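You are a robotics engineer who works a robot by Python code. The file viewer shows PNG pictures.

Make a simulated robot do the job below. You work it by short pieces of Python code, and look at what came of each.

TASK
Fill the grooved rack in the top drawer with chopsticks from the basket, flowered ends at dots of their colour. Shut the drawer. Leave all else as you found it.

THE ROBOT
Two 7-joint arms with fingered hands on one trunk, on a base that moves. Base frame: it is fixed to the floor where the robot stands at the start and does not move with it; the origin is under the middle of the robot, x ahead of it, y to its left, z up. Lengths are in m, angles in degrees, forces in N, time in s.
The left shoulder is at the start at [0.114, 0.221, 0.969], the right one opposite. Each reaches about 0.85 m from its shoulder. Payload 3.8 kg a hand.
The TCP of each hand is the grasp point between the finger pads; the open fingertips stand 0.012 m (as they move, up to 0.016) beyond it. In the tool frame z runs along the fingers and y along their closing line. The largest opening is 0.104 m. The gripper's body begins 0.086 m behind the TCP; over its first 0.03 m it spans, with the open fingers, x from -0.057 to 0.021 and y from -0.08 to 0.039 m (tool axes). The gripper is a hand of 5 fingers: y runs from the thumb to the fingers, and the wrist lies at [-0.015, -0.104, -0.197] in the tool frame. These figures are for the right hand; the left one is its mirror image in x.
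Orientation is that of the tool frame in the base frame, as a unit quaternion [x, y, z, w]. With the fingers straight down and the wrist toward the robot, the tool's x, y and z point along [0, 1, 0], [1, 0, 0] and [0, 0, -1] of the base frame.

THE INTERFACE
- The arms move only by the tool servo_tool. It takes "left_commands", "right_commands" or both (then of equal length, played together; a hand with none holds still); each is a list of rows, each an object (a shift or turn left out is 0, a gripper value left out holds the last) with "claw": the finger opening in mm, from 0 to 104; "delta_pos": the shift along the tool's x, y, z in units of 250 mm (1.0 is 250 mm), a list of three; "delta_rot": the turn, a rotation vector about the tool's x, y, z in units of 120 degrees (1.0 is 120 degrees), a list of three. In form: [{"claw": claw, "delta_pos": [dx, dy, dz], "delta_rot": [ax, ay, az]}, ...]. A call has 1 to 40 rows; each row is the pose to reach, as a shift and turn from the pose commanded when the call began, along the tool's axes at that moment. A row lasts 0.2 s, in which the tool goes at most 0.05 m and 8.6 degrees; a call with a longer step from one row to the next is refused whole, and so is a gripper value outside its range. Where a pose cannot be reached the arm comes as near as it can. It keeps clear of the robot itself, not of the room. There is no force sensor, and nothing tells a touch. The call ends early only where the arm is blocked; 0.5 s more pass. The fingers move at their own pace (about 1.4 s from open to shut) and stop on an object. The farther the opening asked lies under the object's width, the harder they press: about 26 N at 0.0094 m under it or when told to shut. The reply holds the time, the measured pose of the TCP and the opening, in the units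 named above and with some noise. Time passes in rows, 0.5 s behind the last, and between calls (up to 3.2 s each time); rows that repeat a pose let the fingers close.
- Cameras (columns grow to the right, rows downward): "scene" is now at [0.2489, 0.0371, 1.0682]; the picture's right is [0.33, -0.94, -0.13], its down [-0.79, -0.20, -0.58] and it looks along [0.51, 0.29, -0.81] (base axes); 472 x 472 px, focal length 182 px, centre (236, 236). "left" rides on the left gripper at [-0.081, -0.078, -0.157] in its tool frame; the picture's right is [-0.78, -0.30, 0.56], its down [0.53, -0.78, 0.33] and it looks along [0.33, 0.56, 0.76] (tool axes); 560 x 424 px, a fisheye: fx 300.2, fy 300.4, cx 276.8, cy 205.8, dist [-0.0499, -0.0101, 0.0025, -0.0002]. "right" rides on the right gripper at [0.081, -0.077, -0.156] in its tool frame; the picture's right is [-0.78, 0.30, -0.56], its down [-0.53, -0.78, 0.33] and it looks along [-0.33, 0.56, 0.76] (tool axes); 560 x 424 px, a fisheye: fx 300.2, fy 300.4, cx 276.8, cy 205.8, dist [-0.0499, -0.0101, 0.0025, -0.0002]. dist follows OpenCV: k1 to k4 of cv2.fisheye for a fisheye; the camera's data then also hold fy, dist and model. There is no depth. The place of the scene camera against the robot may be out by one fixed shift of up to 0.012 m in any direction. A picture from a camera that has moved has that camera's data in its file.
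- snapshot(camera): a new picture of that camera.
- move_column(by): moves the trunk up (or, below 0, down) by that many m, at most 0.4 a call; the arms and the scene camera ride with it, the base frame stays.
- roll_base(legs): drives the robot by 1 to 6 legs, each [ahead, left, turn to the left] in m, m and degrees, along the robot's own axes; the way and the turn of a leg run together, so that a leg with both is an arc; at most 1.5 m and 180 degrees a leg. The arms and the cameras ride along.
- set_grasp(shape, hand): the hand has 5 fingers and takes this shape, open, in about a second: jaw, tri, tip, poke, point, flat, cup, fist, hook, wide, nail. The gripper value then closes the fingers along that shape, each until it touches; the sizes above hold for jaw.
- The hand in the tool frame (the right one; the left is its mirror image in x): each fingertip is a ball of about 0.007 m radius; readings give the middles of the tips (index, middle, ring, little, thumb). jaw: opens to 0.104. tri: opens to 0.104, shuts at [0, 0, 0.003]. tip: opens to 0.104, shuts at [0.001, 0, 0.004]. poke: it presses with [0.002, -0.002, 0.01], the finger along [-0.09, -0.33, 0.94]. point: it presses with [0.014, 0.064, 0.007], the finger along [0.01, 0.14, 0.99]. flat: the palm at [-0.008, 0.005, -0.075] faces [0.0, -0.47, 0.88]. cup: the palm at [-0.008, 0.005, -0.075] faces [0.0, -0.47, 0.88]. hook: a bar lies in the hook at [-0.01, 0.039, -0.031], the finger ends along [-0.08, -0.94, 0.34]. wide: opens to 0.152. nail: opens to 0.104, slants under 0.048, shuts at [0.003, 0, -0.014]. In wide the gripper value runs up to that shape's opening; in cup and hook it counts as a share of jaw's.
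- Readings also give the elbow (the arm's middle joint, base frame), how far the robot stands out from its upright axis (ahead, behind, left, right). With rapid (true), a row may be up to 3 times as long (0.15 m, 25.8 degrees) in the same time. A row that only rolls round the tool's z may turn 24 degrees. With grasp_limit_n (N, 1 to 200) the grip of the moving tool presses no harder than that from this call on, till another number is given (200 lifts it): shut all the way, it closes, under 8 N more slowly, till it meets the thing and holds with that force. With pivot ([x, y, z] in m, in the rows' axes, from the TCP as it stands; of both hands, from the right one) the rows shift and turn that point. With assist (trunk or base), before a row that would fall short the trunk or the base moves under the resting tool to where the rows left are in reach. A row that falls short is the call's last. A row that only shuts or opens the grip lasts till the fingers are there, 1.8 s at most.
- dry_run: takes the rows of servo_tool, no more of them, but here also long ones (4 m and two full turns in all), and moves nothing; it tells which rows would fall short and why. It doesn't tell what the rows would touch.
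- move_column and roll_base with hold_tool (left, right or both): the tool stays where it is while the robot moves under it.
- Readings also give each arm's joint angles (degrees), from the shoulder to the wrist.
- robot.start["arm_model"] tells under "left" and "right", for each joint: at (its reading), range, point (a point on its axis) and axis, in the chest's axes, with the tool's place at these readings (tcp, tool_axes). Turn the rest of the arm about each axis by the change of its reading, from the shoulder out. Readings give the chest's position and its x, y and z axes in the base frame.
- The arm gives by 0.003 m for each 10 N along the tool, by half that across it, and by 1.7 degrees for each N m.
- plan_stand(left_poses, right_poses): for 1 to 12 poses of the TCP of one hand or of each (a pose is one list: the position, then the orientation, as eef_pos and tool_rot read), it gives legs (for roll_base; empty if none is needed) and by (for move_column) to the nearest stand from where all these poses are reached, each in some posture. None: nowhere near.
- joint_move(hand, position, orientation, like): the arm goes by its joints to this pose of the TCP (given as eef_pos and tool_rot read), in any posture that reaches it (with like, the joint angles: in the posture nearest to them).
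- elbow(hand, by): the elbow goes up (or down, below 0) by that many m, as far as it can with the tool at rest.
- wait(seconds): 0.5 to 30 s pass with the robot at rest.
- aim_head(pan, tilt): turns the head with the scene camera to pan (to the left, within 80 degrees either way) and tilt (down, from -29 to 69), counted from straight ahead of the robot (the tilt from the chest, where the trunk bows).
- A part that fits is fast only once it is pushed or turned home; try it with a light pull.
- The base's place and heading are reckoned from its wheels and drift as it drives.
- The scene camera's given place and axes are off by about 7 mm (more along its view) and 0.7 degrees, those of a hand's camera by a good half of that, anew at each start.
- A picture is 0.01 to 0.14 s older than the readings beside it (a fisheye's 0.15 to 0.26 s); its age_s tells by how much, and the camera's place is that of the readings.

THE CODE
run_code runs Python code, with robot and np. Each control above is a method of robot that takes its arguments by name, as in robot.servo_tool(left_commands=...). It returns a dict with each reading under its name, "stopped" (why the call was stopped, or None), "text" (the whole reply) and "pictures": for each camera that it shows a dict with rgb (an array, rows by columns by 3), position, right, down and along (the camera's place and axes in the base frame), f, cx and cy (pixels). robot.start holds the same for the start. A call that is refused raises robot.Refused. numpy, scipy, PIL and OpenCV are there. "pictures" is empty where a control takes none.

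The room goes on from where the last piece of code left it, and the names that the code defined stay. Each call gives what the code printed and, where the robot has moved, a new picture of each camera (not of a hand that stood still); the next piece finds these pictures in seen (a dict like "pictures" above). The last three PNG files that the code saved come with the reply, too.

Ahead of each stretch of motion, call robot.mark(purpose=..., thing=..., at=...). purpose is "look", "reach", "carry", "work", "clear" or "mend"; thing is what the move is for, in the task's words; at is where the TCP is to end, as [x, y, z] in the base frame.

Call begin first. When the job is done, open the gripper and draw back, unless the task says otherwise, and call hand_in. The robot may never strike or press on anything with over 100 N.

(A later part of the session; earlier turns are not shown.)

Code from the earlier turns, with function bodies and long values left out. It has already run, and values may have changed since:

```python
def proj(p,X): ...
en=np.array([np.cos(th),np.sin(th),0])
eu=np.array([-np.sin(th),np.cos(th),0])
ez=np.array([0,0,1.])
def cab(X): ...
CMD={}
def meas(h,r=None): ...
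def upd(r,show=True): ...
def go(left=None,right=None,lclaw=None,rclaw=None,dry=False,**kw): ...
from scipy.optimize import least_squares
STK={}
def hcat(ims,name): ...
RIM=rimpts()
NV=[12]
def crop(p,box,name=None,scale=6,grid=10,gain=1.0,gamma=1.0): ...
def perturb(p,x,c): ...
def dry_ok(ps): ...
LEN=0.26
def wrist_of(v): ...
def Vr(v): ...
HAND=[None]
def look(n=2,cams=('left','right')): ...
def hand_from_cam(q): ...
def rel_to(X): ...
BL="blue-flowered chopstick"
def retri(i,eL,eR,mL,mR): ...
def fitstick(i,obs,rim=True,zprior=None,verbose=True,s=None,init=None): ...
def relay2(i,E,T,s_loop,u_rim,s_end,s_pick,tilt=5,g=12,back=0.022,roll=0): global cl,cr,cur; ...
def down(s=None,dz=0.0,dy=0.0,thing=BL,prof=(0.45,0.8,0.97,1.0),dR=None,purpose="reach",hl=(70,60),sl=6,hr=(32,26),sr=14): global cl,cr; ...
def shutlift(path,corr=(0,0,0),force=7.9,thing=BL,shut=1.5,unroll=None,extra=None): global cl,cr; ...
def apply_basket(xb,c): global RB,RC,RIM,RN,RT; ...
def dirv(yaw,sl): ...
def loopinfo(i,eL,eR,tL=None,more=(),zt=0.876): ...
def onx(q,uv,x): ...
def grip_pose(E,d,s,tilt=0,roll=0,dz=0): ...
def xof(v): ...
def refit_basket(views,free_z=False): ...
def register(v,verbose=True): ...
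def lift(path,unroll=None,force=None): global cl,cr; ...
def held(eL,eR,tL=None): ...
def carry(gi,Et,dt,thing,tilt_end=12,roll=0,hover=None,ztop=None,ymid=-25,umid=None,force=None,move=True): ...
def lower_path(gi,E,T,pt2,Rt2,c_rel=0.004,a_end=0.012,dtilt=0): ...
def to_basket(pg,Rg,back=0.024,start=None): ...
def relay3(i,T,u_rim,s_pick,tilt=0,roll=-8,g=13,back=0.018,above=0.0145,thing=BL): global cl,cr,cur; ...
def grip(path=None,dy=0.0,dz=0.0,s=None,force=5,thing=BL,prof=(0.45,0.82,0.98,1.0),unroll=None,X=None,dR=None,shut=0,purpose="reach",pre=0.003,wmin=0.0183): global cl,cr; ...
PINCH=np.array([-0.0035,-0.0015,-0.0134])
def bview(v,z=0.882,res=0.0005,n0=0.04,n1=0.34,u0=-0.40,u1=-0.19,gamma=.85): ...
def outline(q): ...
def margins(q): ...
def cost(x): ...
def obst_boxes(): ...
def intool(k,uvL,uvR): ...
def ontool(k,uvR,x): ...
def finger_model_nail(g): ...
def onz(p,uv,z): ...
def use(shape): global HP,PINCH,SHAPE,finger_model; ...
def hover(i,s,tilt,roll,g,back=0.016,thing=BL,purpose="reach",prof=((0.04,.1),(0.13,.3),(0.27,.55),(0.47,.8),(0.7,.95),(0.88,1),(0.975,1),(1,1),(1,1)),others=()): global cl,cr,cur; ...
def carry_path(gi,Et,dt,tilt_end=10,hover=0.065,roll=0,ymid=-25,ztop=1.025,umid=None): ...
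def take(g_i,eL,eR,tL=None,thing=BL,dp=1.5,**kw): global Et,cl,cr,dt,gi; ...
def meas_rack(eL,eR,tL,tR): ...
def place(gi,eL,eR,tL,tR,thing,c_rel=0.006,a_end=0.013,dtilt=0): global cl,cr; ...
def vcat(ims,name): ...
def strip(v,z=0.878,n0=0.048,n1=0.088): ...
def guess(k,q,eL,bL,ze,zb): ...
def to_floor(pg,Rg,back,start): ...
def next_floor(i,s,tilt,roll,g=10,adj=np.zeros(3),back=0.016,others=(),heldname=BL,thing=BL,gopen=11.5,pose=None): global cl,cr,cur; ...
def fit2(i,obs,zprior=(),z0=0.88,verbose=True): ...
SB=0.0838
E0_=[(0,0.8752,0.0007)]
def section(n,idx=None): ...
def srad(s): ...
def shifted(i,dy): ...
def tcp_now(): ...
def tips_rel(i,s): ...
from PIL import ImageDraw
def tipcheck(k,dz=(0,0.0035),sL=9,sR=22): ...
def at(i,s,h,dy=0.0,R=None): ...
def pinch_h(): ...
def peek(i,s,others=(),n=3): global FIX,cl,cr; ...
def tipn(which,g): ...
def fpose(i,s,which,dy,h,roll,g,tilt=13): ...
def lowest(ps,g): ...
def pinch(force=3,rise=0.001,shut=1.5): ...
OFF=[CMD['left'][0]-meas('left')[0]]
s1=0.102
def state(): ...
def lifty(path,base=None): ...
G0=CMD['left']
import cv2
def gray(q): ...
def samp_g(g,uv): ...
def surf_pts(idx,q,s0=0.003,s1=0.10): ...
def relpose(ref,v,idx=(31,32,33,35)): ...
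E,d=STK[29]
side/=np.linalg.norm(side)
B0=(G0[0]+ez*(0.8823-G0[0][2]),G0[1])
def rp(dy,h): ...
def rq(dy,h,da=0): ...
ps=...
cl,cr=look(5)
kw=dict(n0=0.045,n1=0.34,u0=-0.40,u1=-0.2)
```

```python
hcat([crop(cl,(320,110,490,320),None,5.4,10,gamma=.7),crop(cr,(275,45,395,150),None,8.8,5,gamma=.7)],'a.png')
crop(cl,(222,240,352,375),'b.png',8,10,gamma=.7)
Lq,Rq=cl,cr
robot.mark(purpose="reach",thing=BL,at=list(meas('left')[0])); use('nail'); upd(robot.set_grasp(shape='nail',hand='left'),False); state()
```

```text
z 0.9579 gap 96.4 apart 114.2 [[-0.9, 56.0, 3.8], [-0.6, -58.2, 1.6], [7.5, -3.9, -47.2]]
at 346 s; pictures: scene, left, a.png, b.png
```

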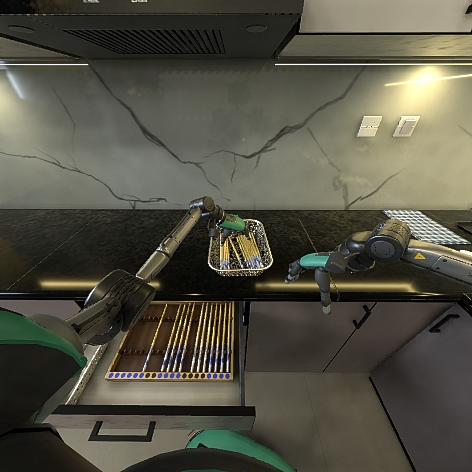

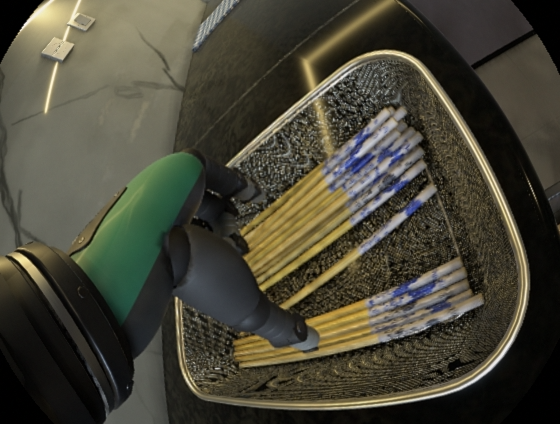

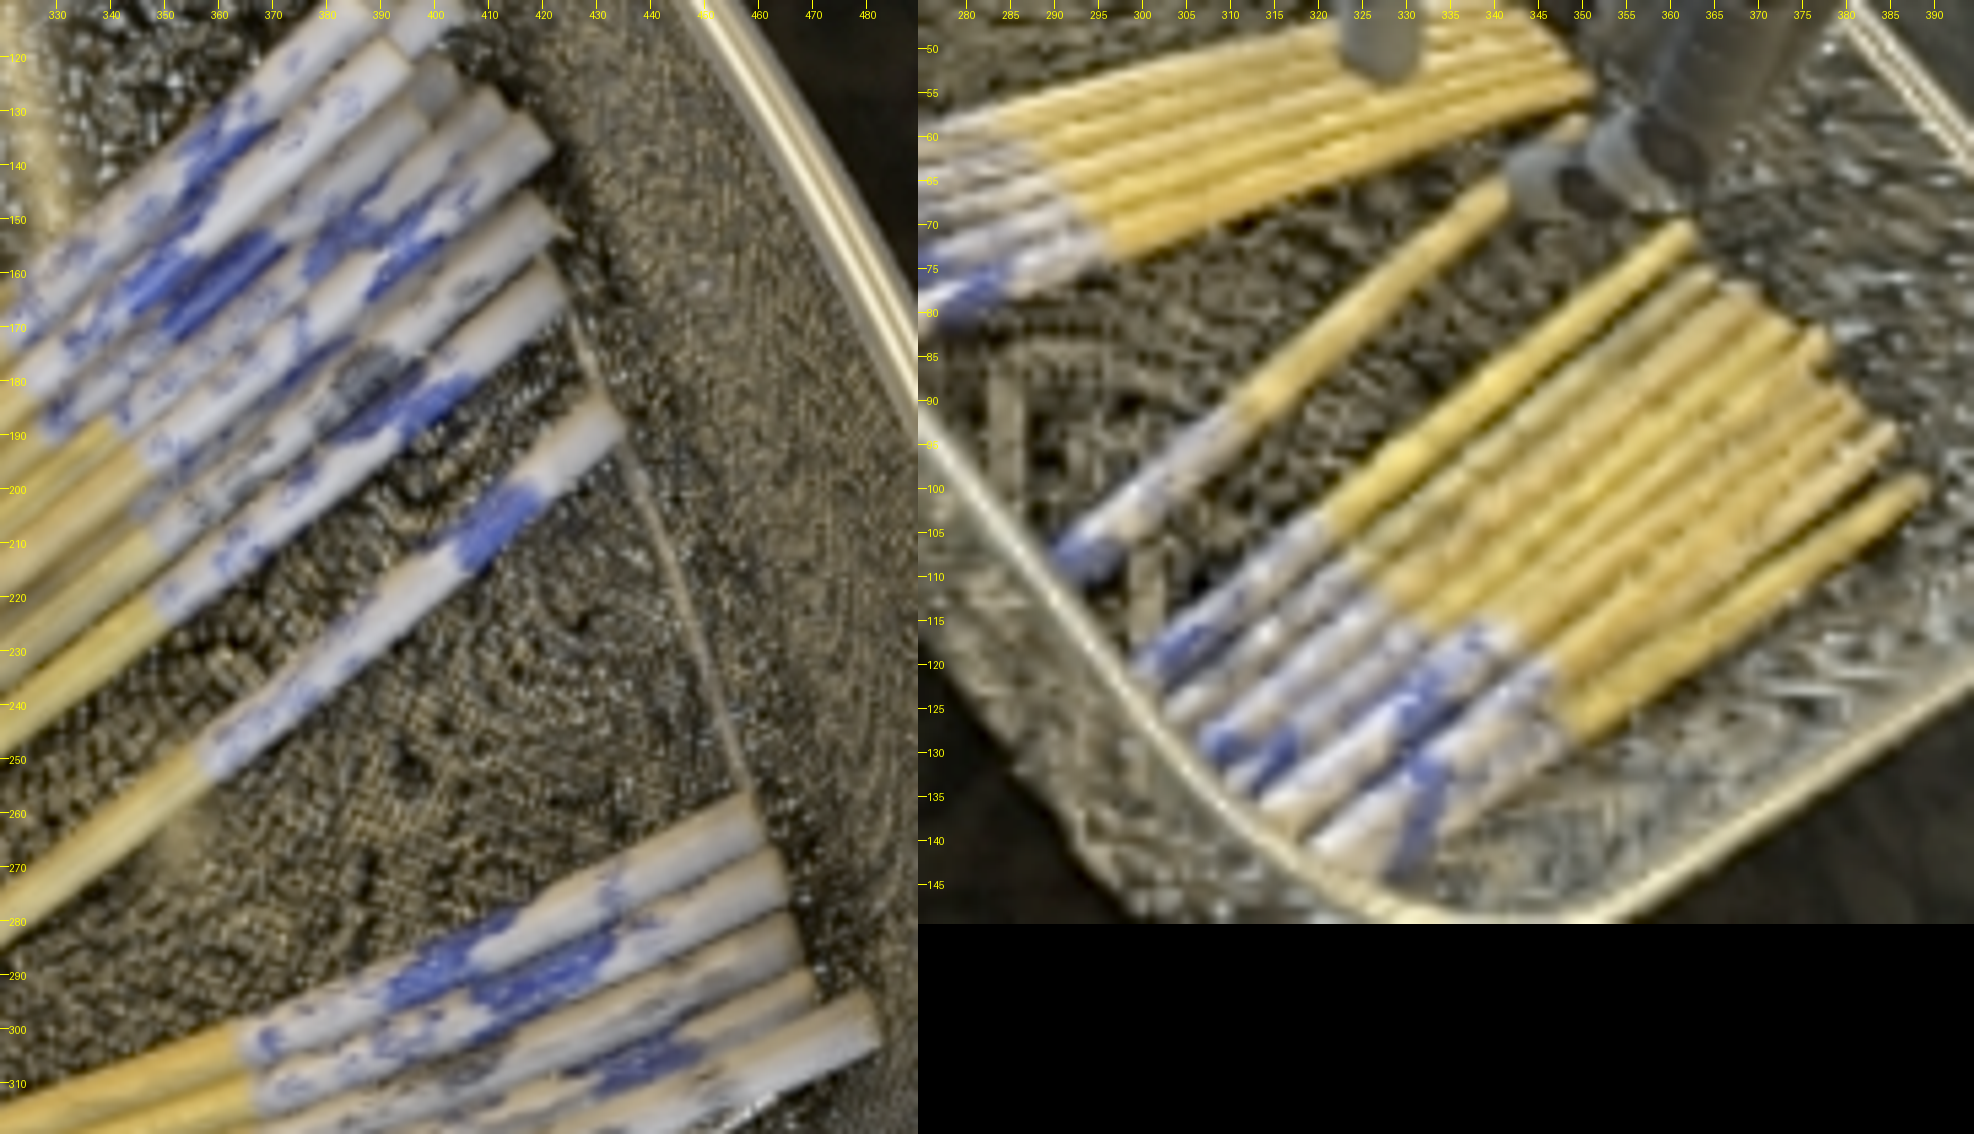

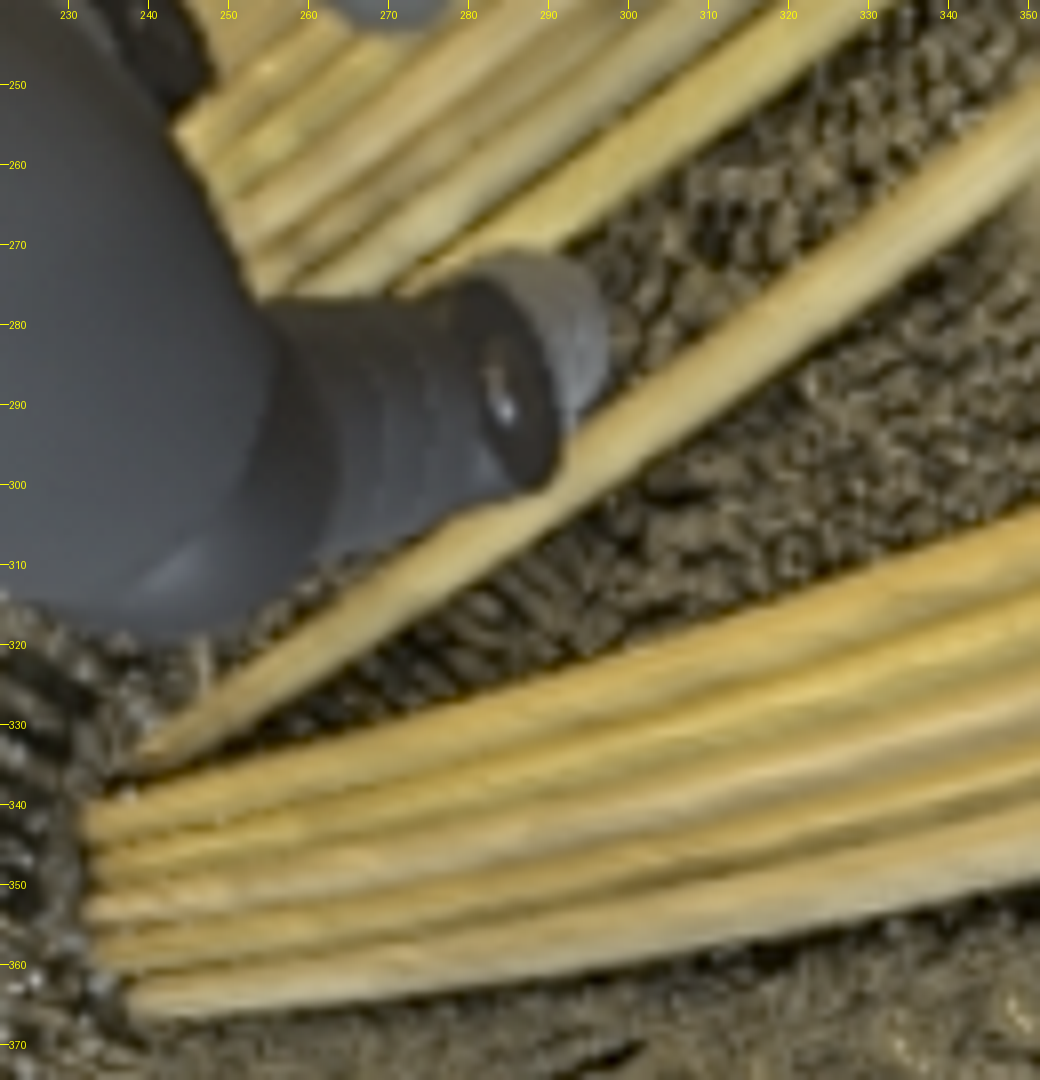

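```python
L,R_=Lq,Rq
fit2(29,[(L,432.3,185.3,0),(L,357,251,SB),(R_,311.5,91.5,SB),(L,239,333.7,LEN),(R_,350,58,LEN),(R_,293,107.5,None)],[(LEN,0.8745,0.002)]+E0_)
fit2(30,[(L,422,161,0),(L,349.3,222,SB),(R_,321,104,SB),(R_,362.3,70.3,LEN),(L,295,264,None),(R_,303,119.5,None)],E0_)
fit2(23,[(L,421,148.5,0),(L,348,209.5,SB),(R_,324,109,SB),(R_,364,75.3,LEN),(L,270,273.5,None)],[(0,0.876,0.0015)])
fit2(24,[(L,414,142,0),(L,345,203,SB),(R_,366.5,77,LEN)],[(0,0.8755,0.001),(LEN,0.877,0.002)])
fit2(22,[(L,419.5,133.5,0),(L,346.5,194.5,SB),(R_,328,113,SB),(R_,369,77.7,LEN),(L,260,263,None)])
fit2(25,[(L,412,128,0),(L,341,188.5,SB),(R_,332,116,SB),(R_,371,80,LEN),(L,255,259,None)])
fit2(11,[(L,397.5,132,0),(L,328,188.5,SB),(R_,336.5,115.5,SB),(L,246,257,None)],[(0,0.885,0.003)],z0=.885)
fit2(20,[(L,393.5,119.5,0),(L,323.5,181.5,SB),(R_,341,116,SB)],[(0,0.89,0.003),(LEN,0.887,0.003)],z0=.888)
fit2(21,[(L,387,110,0),(L,322,171,SB),(R_,346.5,121,SB),(R_,385,93.5,LEN)],[(0,0.892,0.003)],z0=.888)
for k in(26,27,28,36,37,38): STK.pop(k,None)
for n in(0.15,0.168): section(n)
cl,cr=look(2); FIX=[meas('left')[0]]
hover(29,0.1,6,0,10,back=0.022,others=(30,31),purpose="reach",prof=((0.0,.1),(0.02,.25),(0.05,.45),(0.1,.65),(0.2,.8),(0.38,.95),(0.6,1),(0.8,1),(0.93,1),(0.985,1),(1,1),(1,1)))
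FIX=[meas('left')[0]]; state(); print(pinch_h(),tips_rel(29,0.1))
```

```text
29 E [ 0.0671 -0.3164  0.8752] band [ 0.1474 -0.2924  0.8756] tip [ 0.3162 -0.242   0.8766] yaw 16.6 chi 2.3
30 E [ 0.0678 -0.3396  0.8745] band [ 0.1492 -0.3196  0.8758] tip [ 0.3203 -0.2776  0.8784] yaw 13.8 chi 2.3
23 E [ 0.065  -0.3498  0.8765] band [ 0.1464 -0.3301  0.8761] tip [ 0.3177 -0.2886  0.8754] yaw 13.6 chi 2.6
24 E [ 0.0679 -0.3595  0.875 ] band [ 0.1491 -0.3388  0.8757] tip [ 0.3198 -0.2953  0.8772] yaw 14.3 chi 1.2
22 E [ 0.0594 -0.3597  0.8819] band [ 0.1411 -0.3411  0.8831] tip [ 0.3129 -0.3019  0.8855] yaw 12.8 chi 0.8
25 E [ 0.0629 -0.3678  0.8831] band [ 0.1445 -0.3487  0.8838] tip [ 0.316  -0.3085  0.8851] yaw 13.2 chi 1.7
11 E [ 0.0752 -0.3724  0.8813] band [ 0.1565 -0.3525  0.8856] tip [ 0.3275 -0.3108  0.8945] yaw 13.7 chi 4.3
20 E [ 0.0728 -0.3763  0.8938] band [ 0.1545 -0.3575  0.8924] tip [ 0.3262 -0.3179  0.8896] yaw 13.0 chi 1.8
21 E [ 0.0722 -0.3815  0.9   ] band [ 0.155  -0.3696  0.8946] tip [ 0.329  -0.3445  0.8833] yaw 8.2 chi 2.7
n 0.15 35:-217.4/10.3  34:-224.8/6.8  33:-232.5/6.4  32:-240.4/6.5  31:-247.2/5.6  29:-291.7/4.6  30:-319.4/4.8  23:-329.2/5.1  24:-338.6/4.7  22:-339.0/12.2  25:-347.4/12.8  11:-354.1/14.2  20:-358.6/21.5  21:-370.3/23.9
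n 0.168 35:-216.1/10.3  34:-223.4/7.2  33:-231.0/6.8  32:-238.7/7.0  31:-245.7/6.2  29:-286.3/4.7  30:-315.0/5.1  23:-324.8/5.0  24:-334.0/4.9  22:-334.9/12.4  25:-343.1/12.9  11:-349.7/15.2  20:-354.4/21.2  21:-367.7/22.7
L107 rim 98 0.15 dots 0 0.00 tcp shift [-1.3  1.1 -0.7]
R107 rim 81 0.35 dots 20 0.11 tcp shift [-2.9  0.6  0.1]
room (np.float64(-0.007416502347183243), np.int64(30))
t 353.6 stopped None
  left [0.7236, 0.1245, 0.8839] [0.968, 0.244, 0.051, -0.015] gap 0.0103 q [51.9, 16.8, -18.5, 44.2, 53.1, -65.7, -61.5] elb [0.3417, 0.2444, 1.0997]
  right [0.4718, -0.1026, 1.018] [0.402, 0.91, -0.034, -0.091] gap 0.1038 q [83.4, 44.2, -86.6, 109.2, -97.6, 59.4, -162.6] elb [0.2392, -0.448, 1.231]
  err left [-0.3289  0.5953  0.8545] 0.25
[[-0.0032  0.0117 -0.0132]
 [-0.003  -0.0128 -0.0147]]
L108 rim 39 0.14 dots 0 0.00 tcp shift [-1.3 -1.2  2.1]
R108 rim 92 0.48 dots 20 0.11 tcp shift [-2.9  0.7 -0. ]
[ 0.0019 -0.0003  0.0226]
z 0.8839 gap 10.3 apart 24.5 [[-3.2, 11.7, -13.2], [-3.0, -12.8, -14.7], [9.4, -3.7, -46.8]]
26.9297896247187 [(13.5, 26.8), (-11.0, 28.3)]
at 354 s; pictures: scene, left, a.png
```

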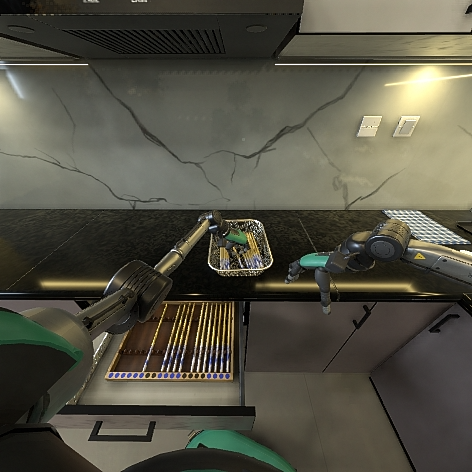

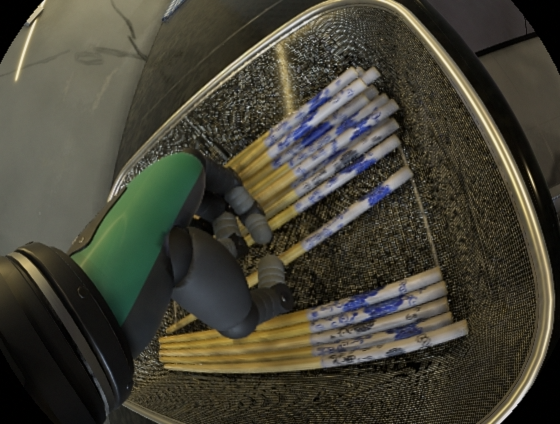

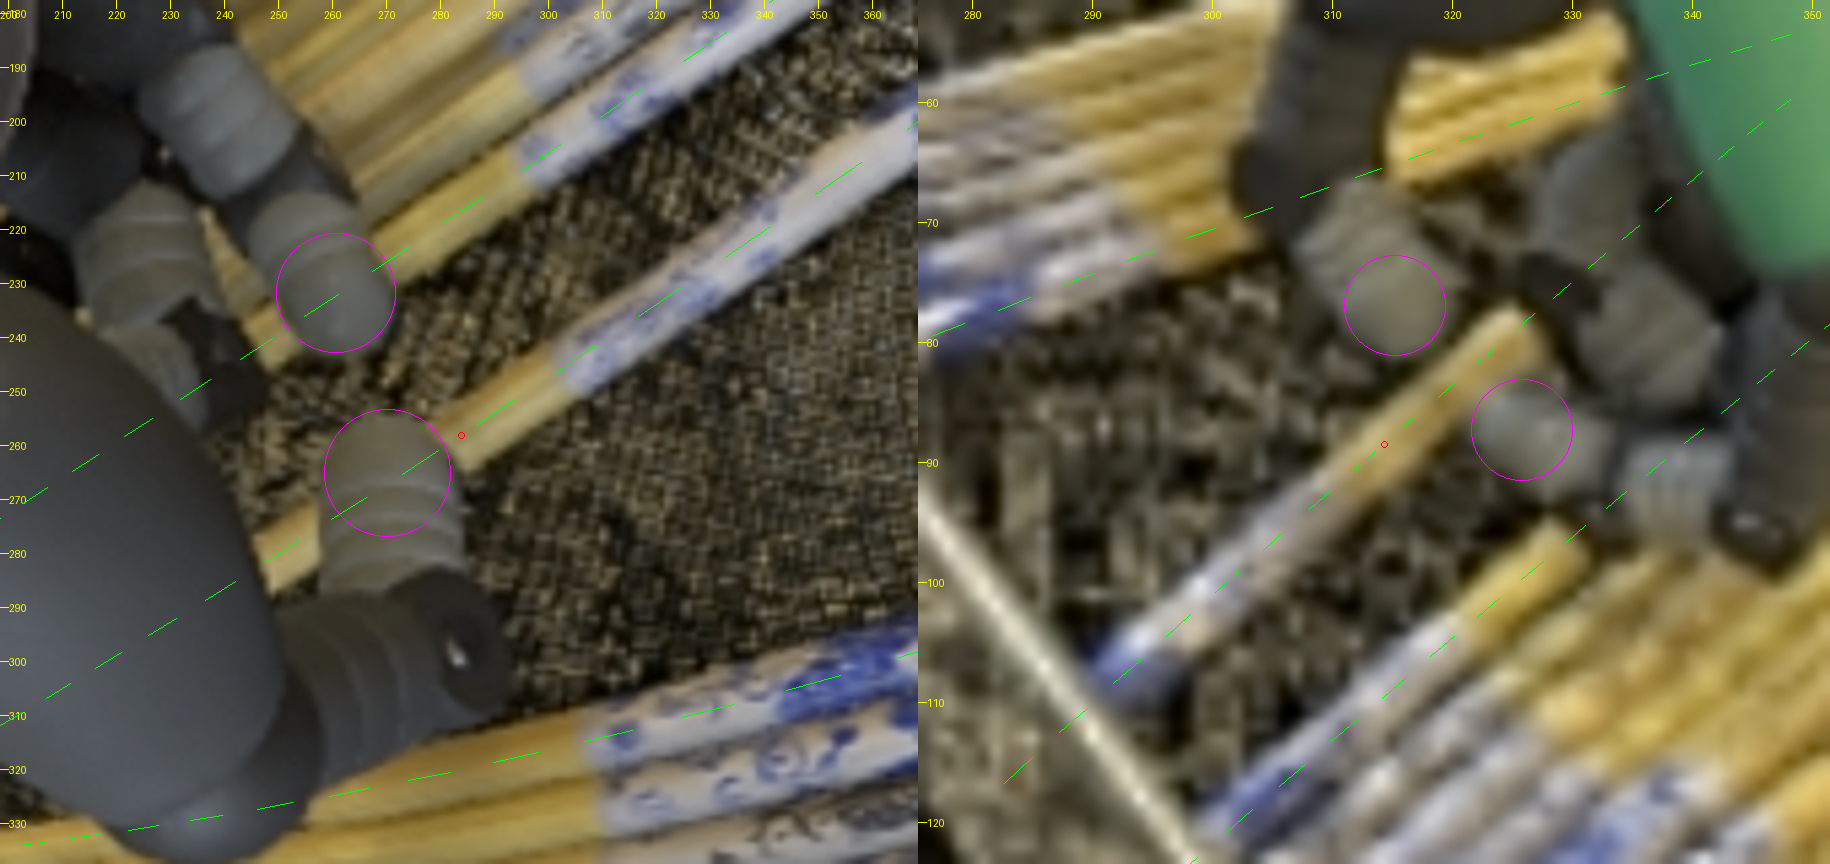

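```python
cl,cr=look(6); FIX=[meas('left')[0]]
def balls(q,box,sc,B,gamma=.5):
    p,R=HAND[0]; im=crop(q,box,None,sc,5 if sc>12 else 10,gamma=gamma); d=ImageDraw.Draw(im)
    for x,r in B:
        X=p+R.apply(x); c=proj(q,X); rr=r/np.linalg.norm(X-q['position'])*300*sc; u,v=(c[0]-box[0]+.5)*sc,(c[1]-box[1]+.5)*sc; d.ellipse([u-rr,v-rr,u+rr,v+rr],outline=(255,0,255))
    return im
g=0.010; Bm=[(np.array([-.0035,g/2+0.007,-.014]),.007),(np.array([-.004,g/2+.024,-.0165]),.0062),(np.array([-.005,g/2+.038,-.036]),.0075),(np.array([-.003,-g/2-0.008,-.0153]),.0076),(np.array([-.001,-g/2-.031,-.020]),.0072)]
hcat([balls(cl,(200,150,310,345),7,Bm),balls(cr,(295,45,360,110),18,Bm)],'a.png')
```

```text
L109 rim 34 0.13 dots 0 0.00 tcp shift [-1.3 -1.1  2.1]
R109 rim 92 0.47 dots 20 0.11 tcp shift [-2.9  0.7 -0. ]
at 354 s; pictures: a.png
```

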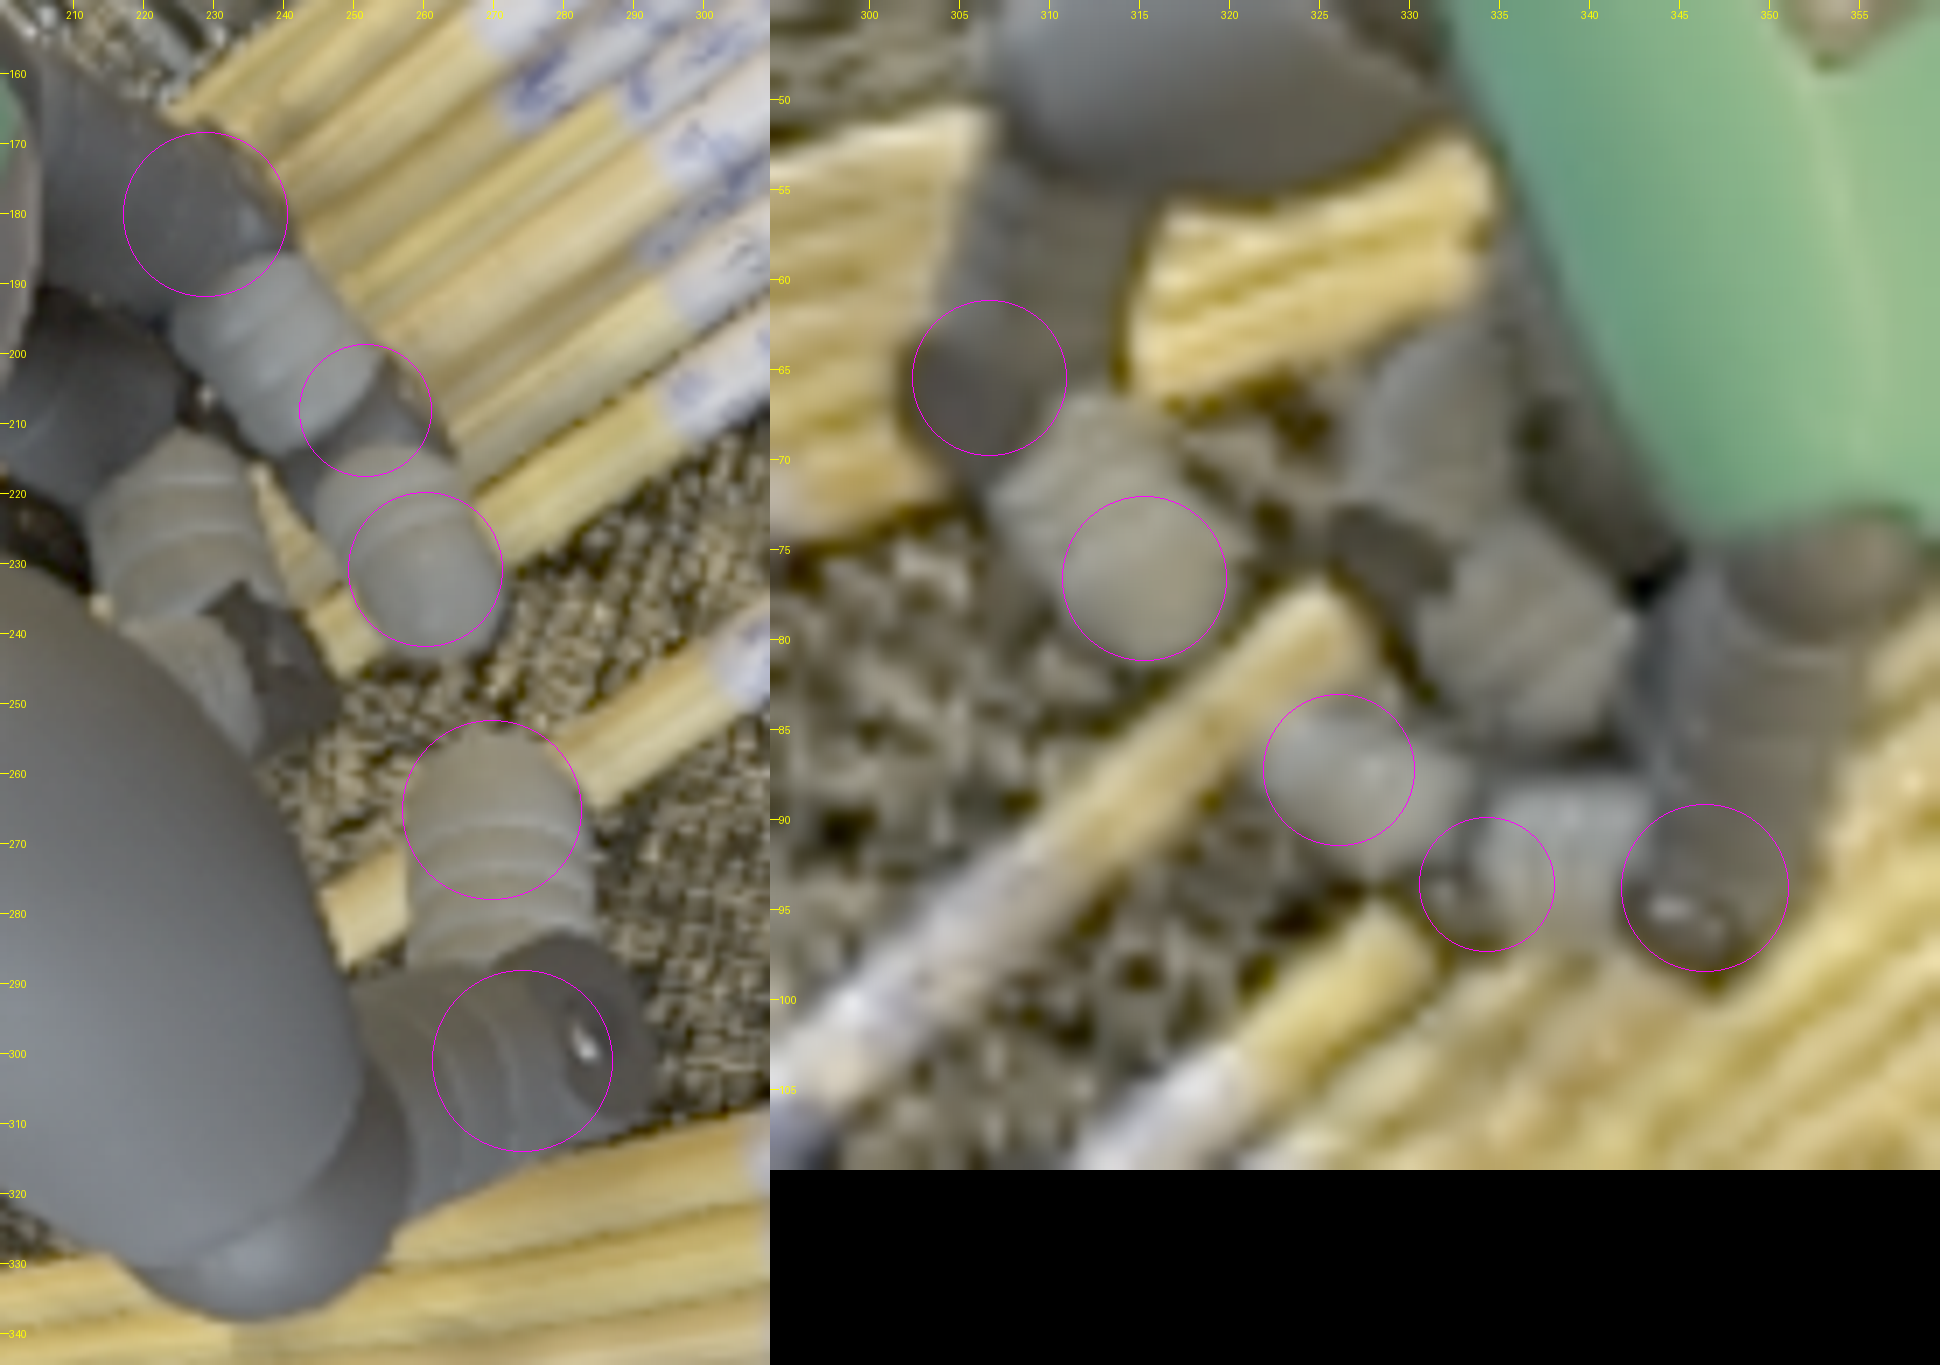

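```python
def nailpt(which,g):
    g=g/1000; return {'index':np.array([-.0035,g/2+0.007,-.0137]),'dip':np.array([-.004,g/2+.024,-.0165]),'thumb':np.array([-.003,-g/2-0.008,-.015]),'ip':np.array([-.001,-g/2-.031,-.020]),'mid':np.array([-.0033,-0.0005,-.0143])}[which]
def npose(i,s,which,dy,h,roll,g,tilt=6,ref=None):
    E,d=ref or STK[i]; d=np.array([d[0],d[1],0]); d/=np.linalg.norm(d); side=np.cross(ez,d); X=E+d*s-side*dy/1000; X=np.array([X[0],X[1],0.871+h/1000])
    R=grip_pose(E,d,s,tilt,roll)[1]; pt,Rt=tcp_now(); pm,Rm=meas('left'); p0,R0=CMD['left']
    return pm+OFF[0]+(X-R.apply(nailpt(which,g))-pt),R*Rt.inv()*R0
def trace(ps,g,i,s):
    pt,Rt=tcp_now(); pm=meas('left')[0]; p0,R0=CMD['left']; E,d=STK[i]; side=np.cross(ez,d); side/=np.linalg.norm(side)
    for p,R in ps:
        P=p-OFF[0]-pm+pt; Rr=R*R0.inv()*Rt
        print('  '+'  '.join('%s %5.1f/%4.1f'%(w,-(P+Rr.apply(nailpt(w,g))-E)@side*1000,((P+Rr.apply(nailpt(w,g)))[2]-0.871)*1000) for w in('ip','thumb','index','dip')))
def cross_sec(i,s,idx):
    E,d=STK[i]; X=E+d*s; side=np.cross(ez,d); side/=np.linalg.norm(side); o=[]
    for j in idx:
        E2,d2=STK[j]; Y=E2+d2*((X-E2)@d)/(d2@d); o.append('%d: %.1f/%.1f'%(j,-(Y-X)@side*1000,(Y[2]-0.871)*1000))
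    print('  '.join(o))
OFF=[CMD['left'][0]-meas('left')[0]]; s1=0.1; cur=dict(i=29,s=s1,tilt=6,roll=0,g=10); cross_sec(29,s1,[31,29,30,23,22])
ps=[npose(29,s1,*a,10) for a in[('dip',26,25,-7),('dip',22.5,20,-14),('dip',21.2,15.5,-16),('dip',21.5,13,-16),('dip',25,11.5,-16),('dip',29,10.5,-14),('dip',32.5,10.3,-8),('mid',2.5,8.5,-2),('mid',2,7,0),('mid',2,6.3,0),('mid',2,6.3,0)]]
trace(ps,10,29,s1)
if dry_ok(ps):
    robot.mark(purpose="reach",thing=BL,at=list(ps[-1][0])); go(left=ps); state(); peek(29,s1,(30,31))
```

```text
31: -42.4/5.7  29: -0.0/4.7  30: 27.7/5.1  23: 37.2/5.0  22: 47.2/12.6
  ip -38.1/36.7  thumb -15.9/28.7  index   8.8/24.4  dip  26.0/25.0
  ip -39.7/39.4  thumb -18.6/28.8  index   5.3/21.5  dip  22.5/20.0
  ip -40.2/37.1  thumb -19.6/25.7  index   4.1/17.6  dip  21.2/15.5
  ip -39.9/34.6  thumb -19.3/23.2  index   4.4/15.1  dip  21.5/13.0
  ip -36.4/33.1  thumb -15.8/21.7  index   7.9/13.6  dip  25.0/11.5
  ip -33.2/29.9  thumb -12.1/19.3  index  11.8/12.0  dip  29.0/10.5
  ip -31.3/23.1  thumb  -9.3/14.8  index  15.3/10.0  dip  32.5/10.3
  ip -32.8/15.6  thumb -10.0/ 9.7  index  15.0/ 7.4  dip  32.1/ 9.6
  ip -33.5/12.9  thumb -10.5/ 7.7  index  14.5/ 6.4  dip  31.5/ 9.1
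  ip -33.5/12.2  thumb -10.5/ 7.0  index  14.5/ 5.7  dip  31.5/ 8.4
  ip -33.5/12.2  thumb -10.5/ 7.0  index  14.5/ 5.7  dip  31.5/ 8.4
t 355.9 stopped None
  left [0.7287, 0.1236, 0.8648] [0.968, 0.245, 0.051, -0.014] gap 0.0115 q [54.5, 14.0, -16.1, 35.2, 51.8, -62.6, -66.8] elb [0.3505, 0.2341, 1.1143]
  right [0.4714, -0.1027, 1.0183] [0.402, 0.91, -0.034, -0.091] gap 0.1038 q [83.3, 44.2, -86.6, 109.1, -97.7, 59.3, -162.6] elb [0.243, -0.4456, 1.2321]
  err left [ 0.7465 -1.6342  3.3164] 0.33
z 0.8648 gap 11.5 apart 27.7 [[-2.8, 14.1, -13.4], [-2.8, -13.5, -15.1], [8.0, -3.6, -47.3]]
L110 rim 0 0.00 dots 0 0.00 tcp shift [0. 0. 0.]
R110 rim 84 0.60 dots 20 0.11 tcp shift [-2.8  0.8 -0.6]
rel [-0.0019 -0.003   0.0024] pinch h 7.3 [(18.6, 7.3), (-9.0, 9.1)]
at 356 s; pictures: scene, left, a.png
```

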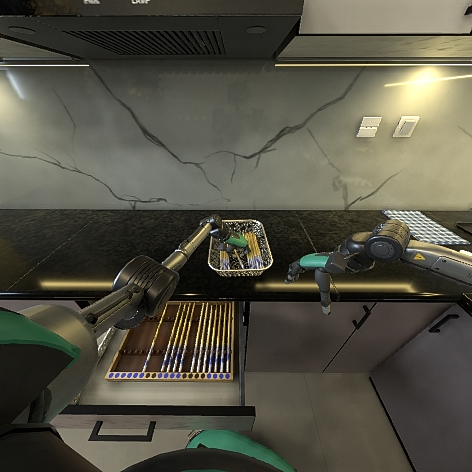

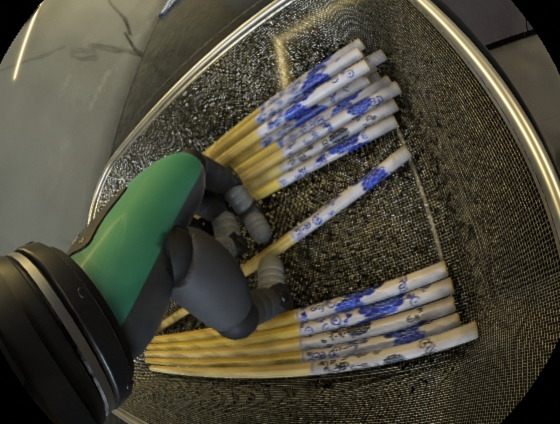

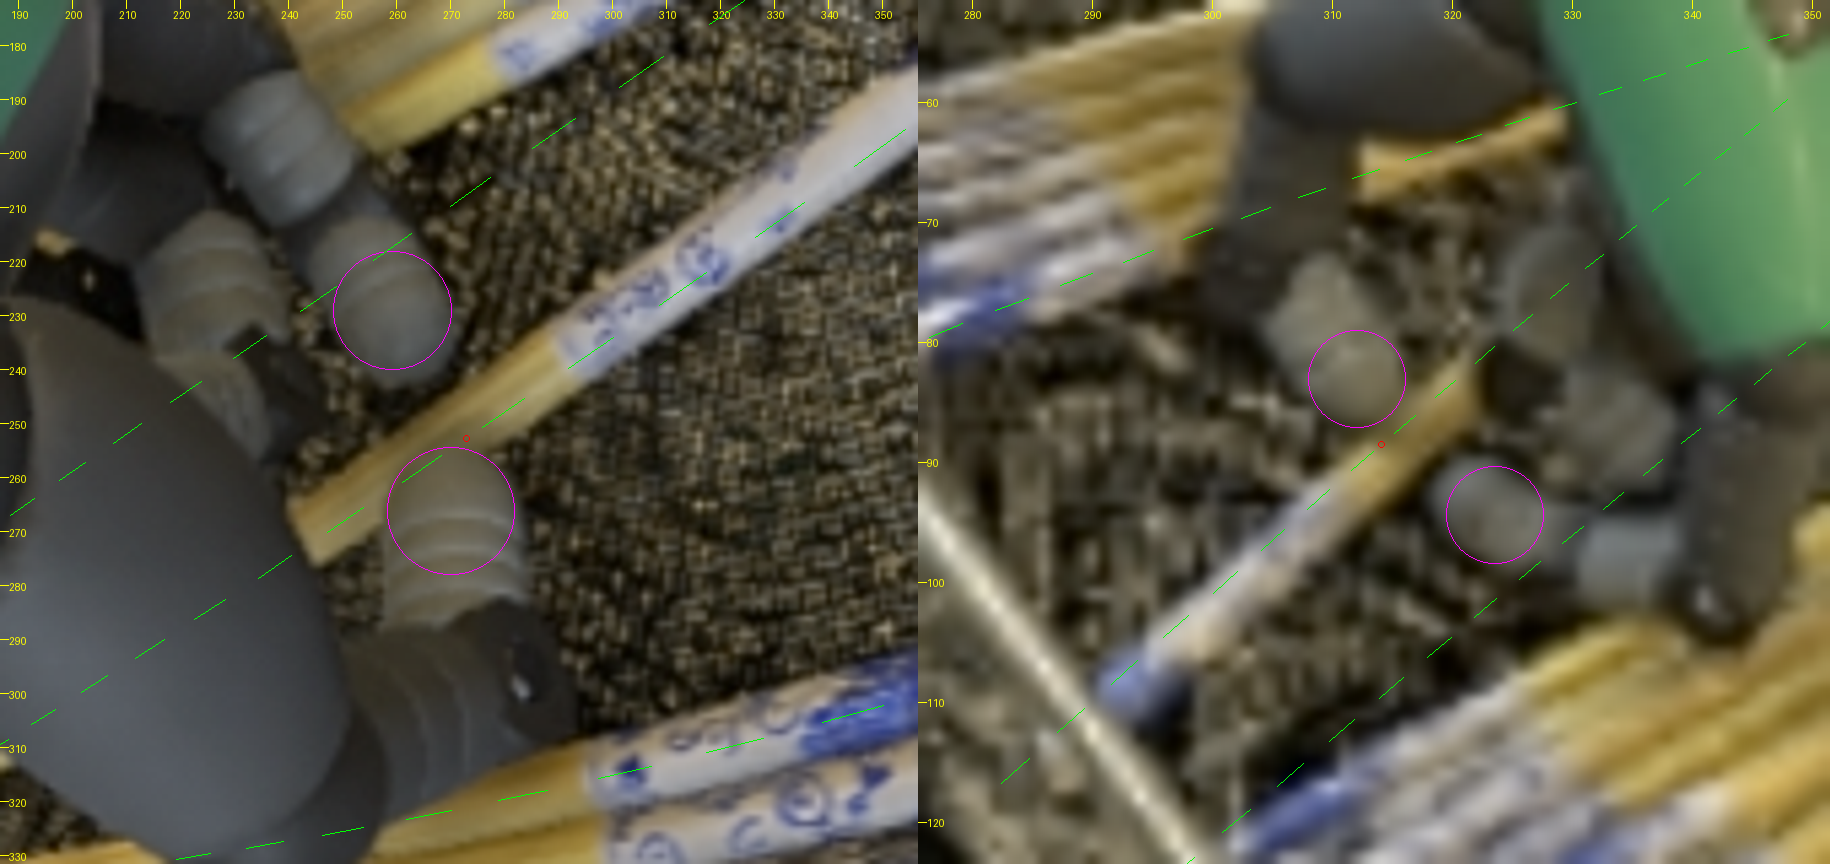

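```python
p0,R0=CMD['left']; E,d=STK[29]; side=np.cross(ez,d); side/=np.linalg.norm(side); p1=p0+ez*0.0008
go(left=[(p1,R0)]*2,lclaw=[0,0],grasp_limit_n=5); state(); cl,cr=look(2)
hcat([crop(cl,(215,190,325,310),None,7,10,gamma=.55),crop(cr,(295,62,345,110),None,17,5,gamma=.55)],'a.png')
```

```text
t 357.3 stopped None
  left [0.7291, 0.1241, 0.8651] [0.968, 0.245, 0.05, -0.015] gap 0.0044 q [54.8, 13.9, -16.1, 34.8, 51.8, -62.7, -66.8] elb [0.3502, 0.2337, 1.1132]
  right [0.4715, -0.1026, 1.0182] [0.402, 0.91, -0.034, -0.091] gap 0.1038 q [83.3, 44.1, -86.6, 109.1, -97.7, 59.3, -162.6] elb [0.243, -0.4456, 1.2321]
  err left [ 1.1465 -1.1342  2.8164] 0.18
z 0.8651 gap 4.4 apart 18.5 [[-4.1, 7.6, -13.9], [-3.1, -10.8, -15.0], [8.7, -2.9, -52.9]]
L111 rim 0 0.00 dots 0 0.00 tcp shift [0. 0. 0.]
R111 rim 91 0.71 dots 20 0.10 tcp shift [-2.8  0.8 -0.5]
at 357 s; pictures: scene, left, a.png
```

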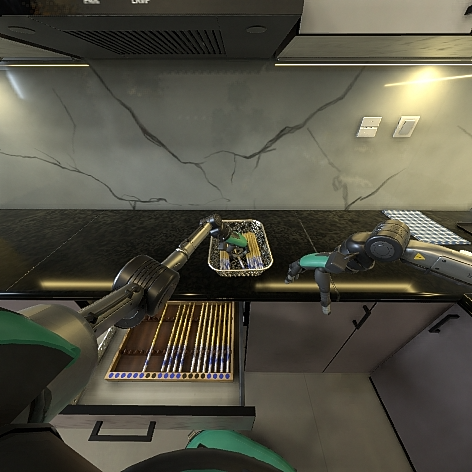

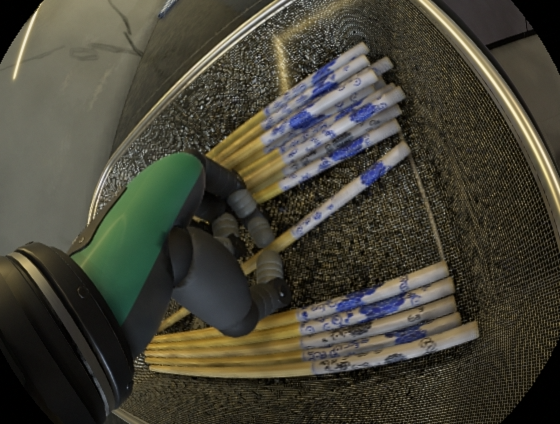

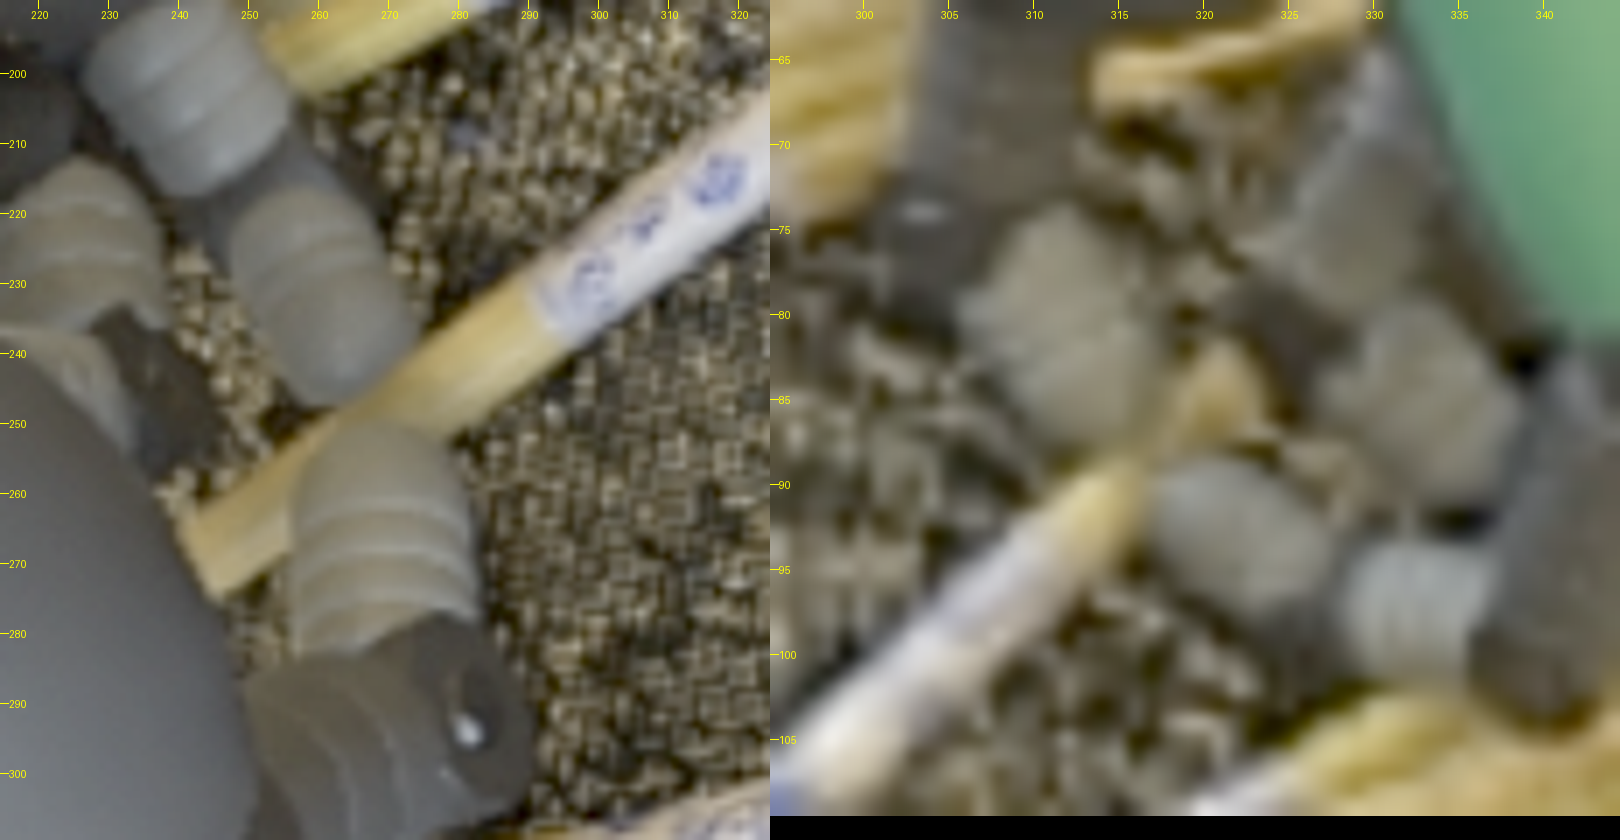

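```python
NUP=[(0,0,5,5,0),(0,0,13,13,0),(0,0,22,22,0),(-1,1,35,35,0),(-3,2,52,52,0),(-7,4,69,69,0),(-12,7,83,83,0),(-15,9,91,91,0),(-15,9,92,92,0)]
def showheld():
    global cl,cr
    cl,cr=look(); p,R=HAND[0]; c=proj(cr,p+R.apply(PINCH)); x,y=int(c[0]),int(c[1])
    hcat([crop(cl,(140,110,440,380),None,3.4,10,gamma=.7),crop(cr,(x-75,max(0,y-45),x+55,y+65),None,7,10,gamma=.7)],'a.png')
robot.mark(purpose="carry",thing=BL,at=list(meas('left')[0]+ez*0.09)); go(left=lifty(NUP)); state(); showheld()
```

```text
t 359.6 stopped None
  left [0.7126, 0.1315, 0.956] [0.968, 0.244, 0.049, -0.016] gap 0.0029 q [50.7, 21.4, -18.1, 59.1, 53.1, -75.5, -52.4] elb [0.3354, 0.2715, 1.1061]
  right [0.4719, -0.1026, 1.018] [0.402, 0.91, -0.034, -0.091] gap 0.1038 q [83.3, 44.1, -86.6, 109.1, -97.7, 59.3, -162.6] elb [0.243, -0.4456, 1.2321]
  err left [1.1899 0.5812 1.7164] 0.07
z 0.9560 gap 2.9 apart 18.2 [[-4.1, 7.6, -13.9], [-2.9, -10.5, -15.3], [8.0, -1.8, -57.3]]
L112 rim 87 0.18 dots 0 0.00 tcp shift [-0.7  1.1 -0.8]
R112 rim 83 0.29 dots 20 0.10 tcp shift [-2.4  0.8  0.1]
at 360 s; pictures: scene, left, a.png
```

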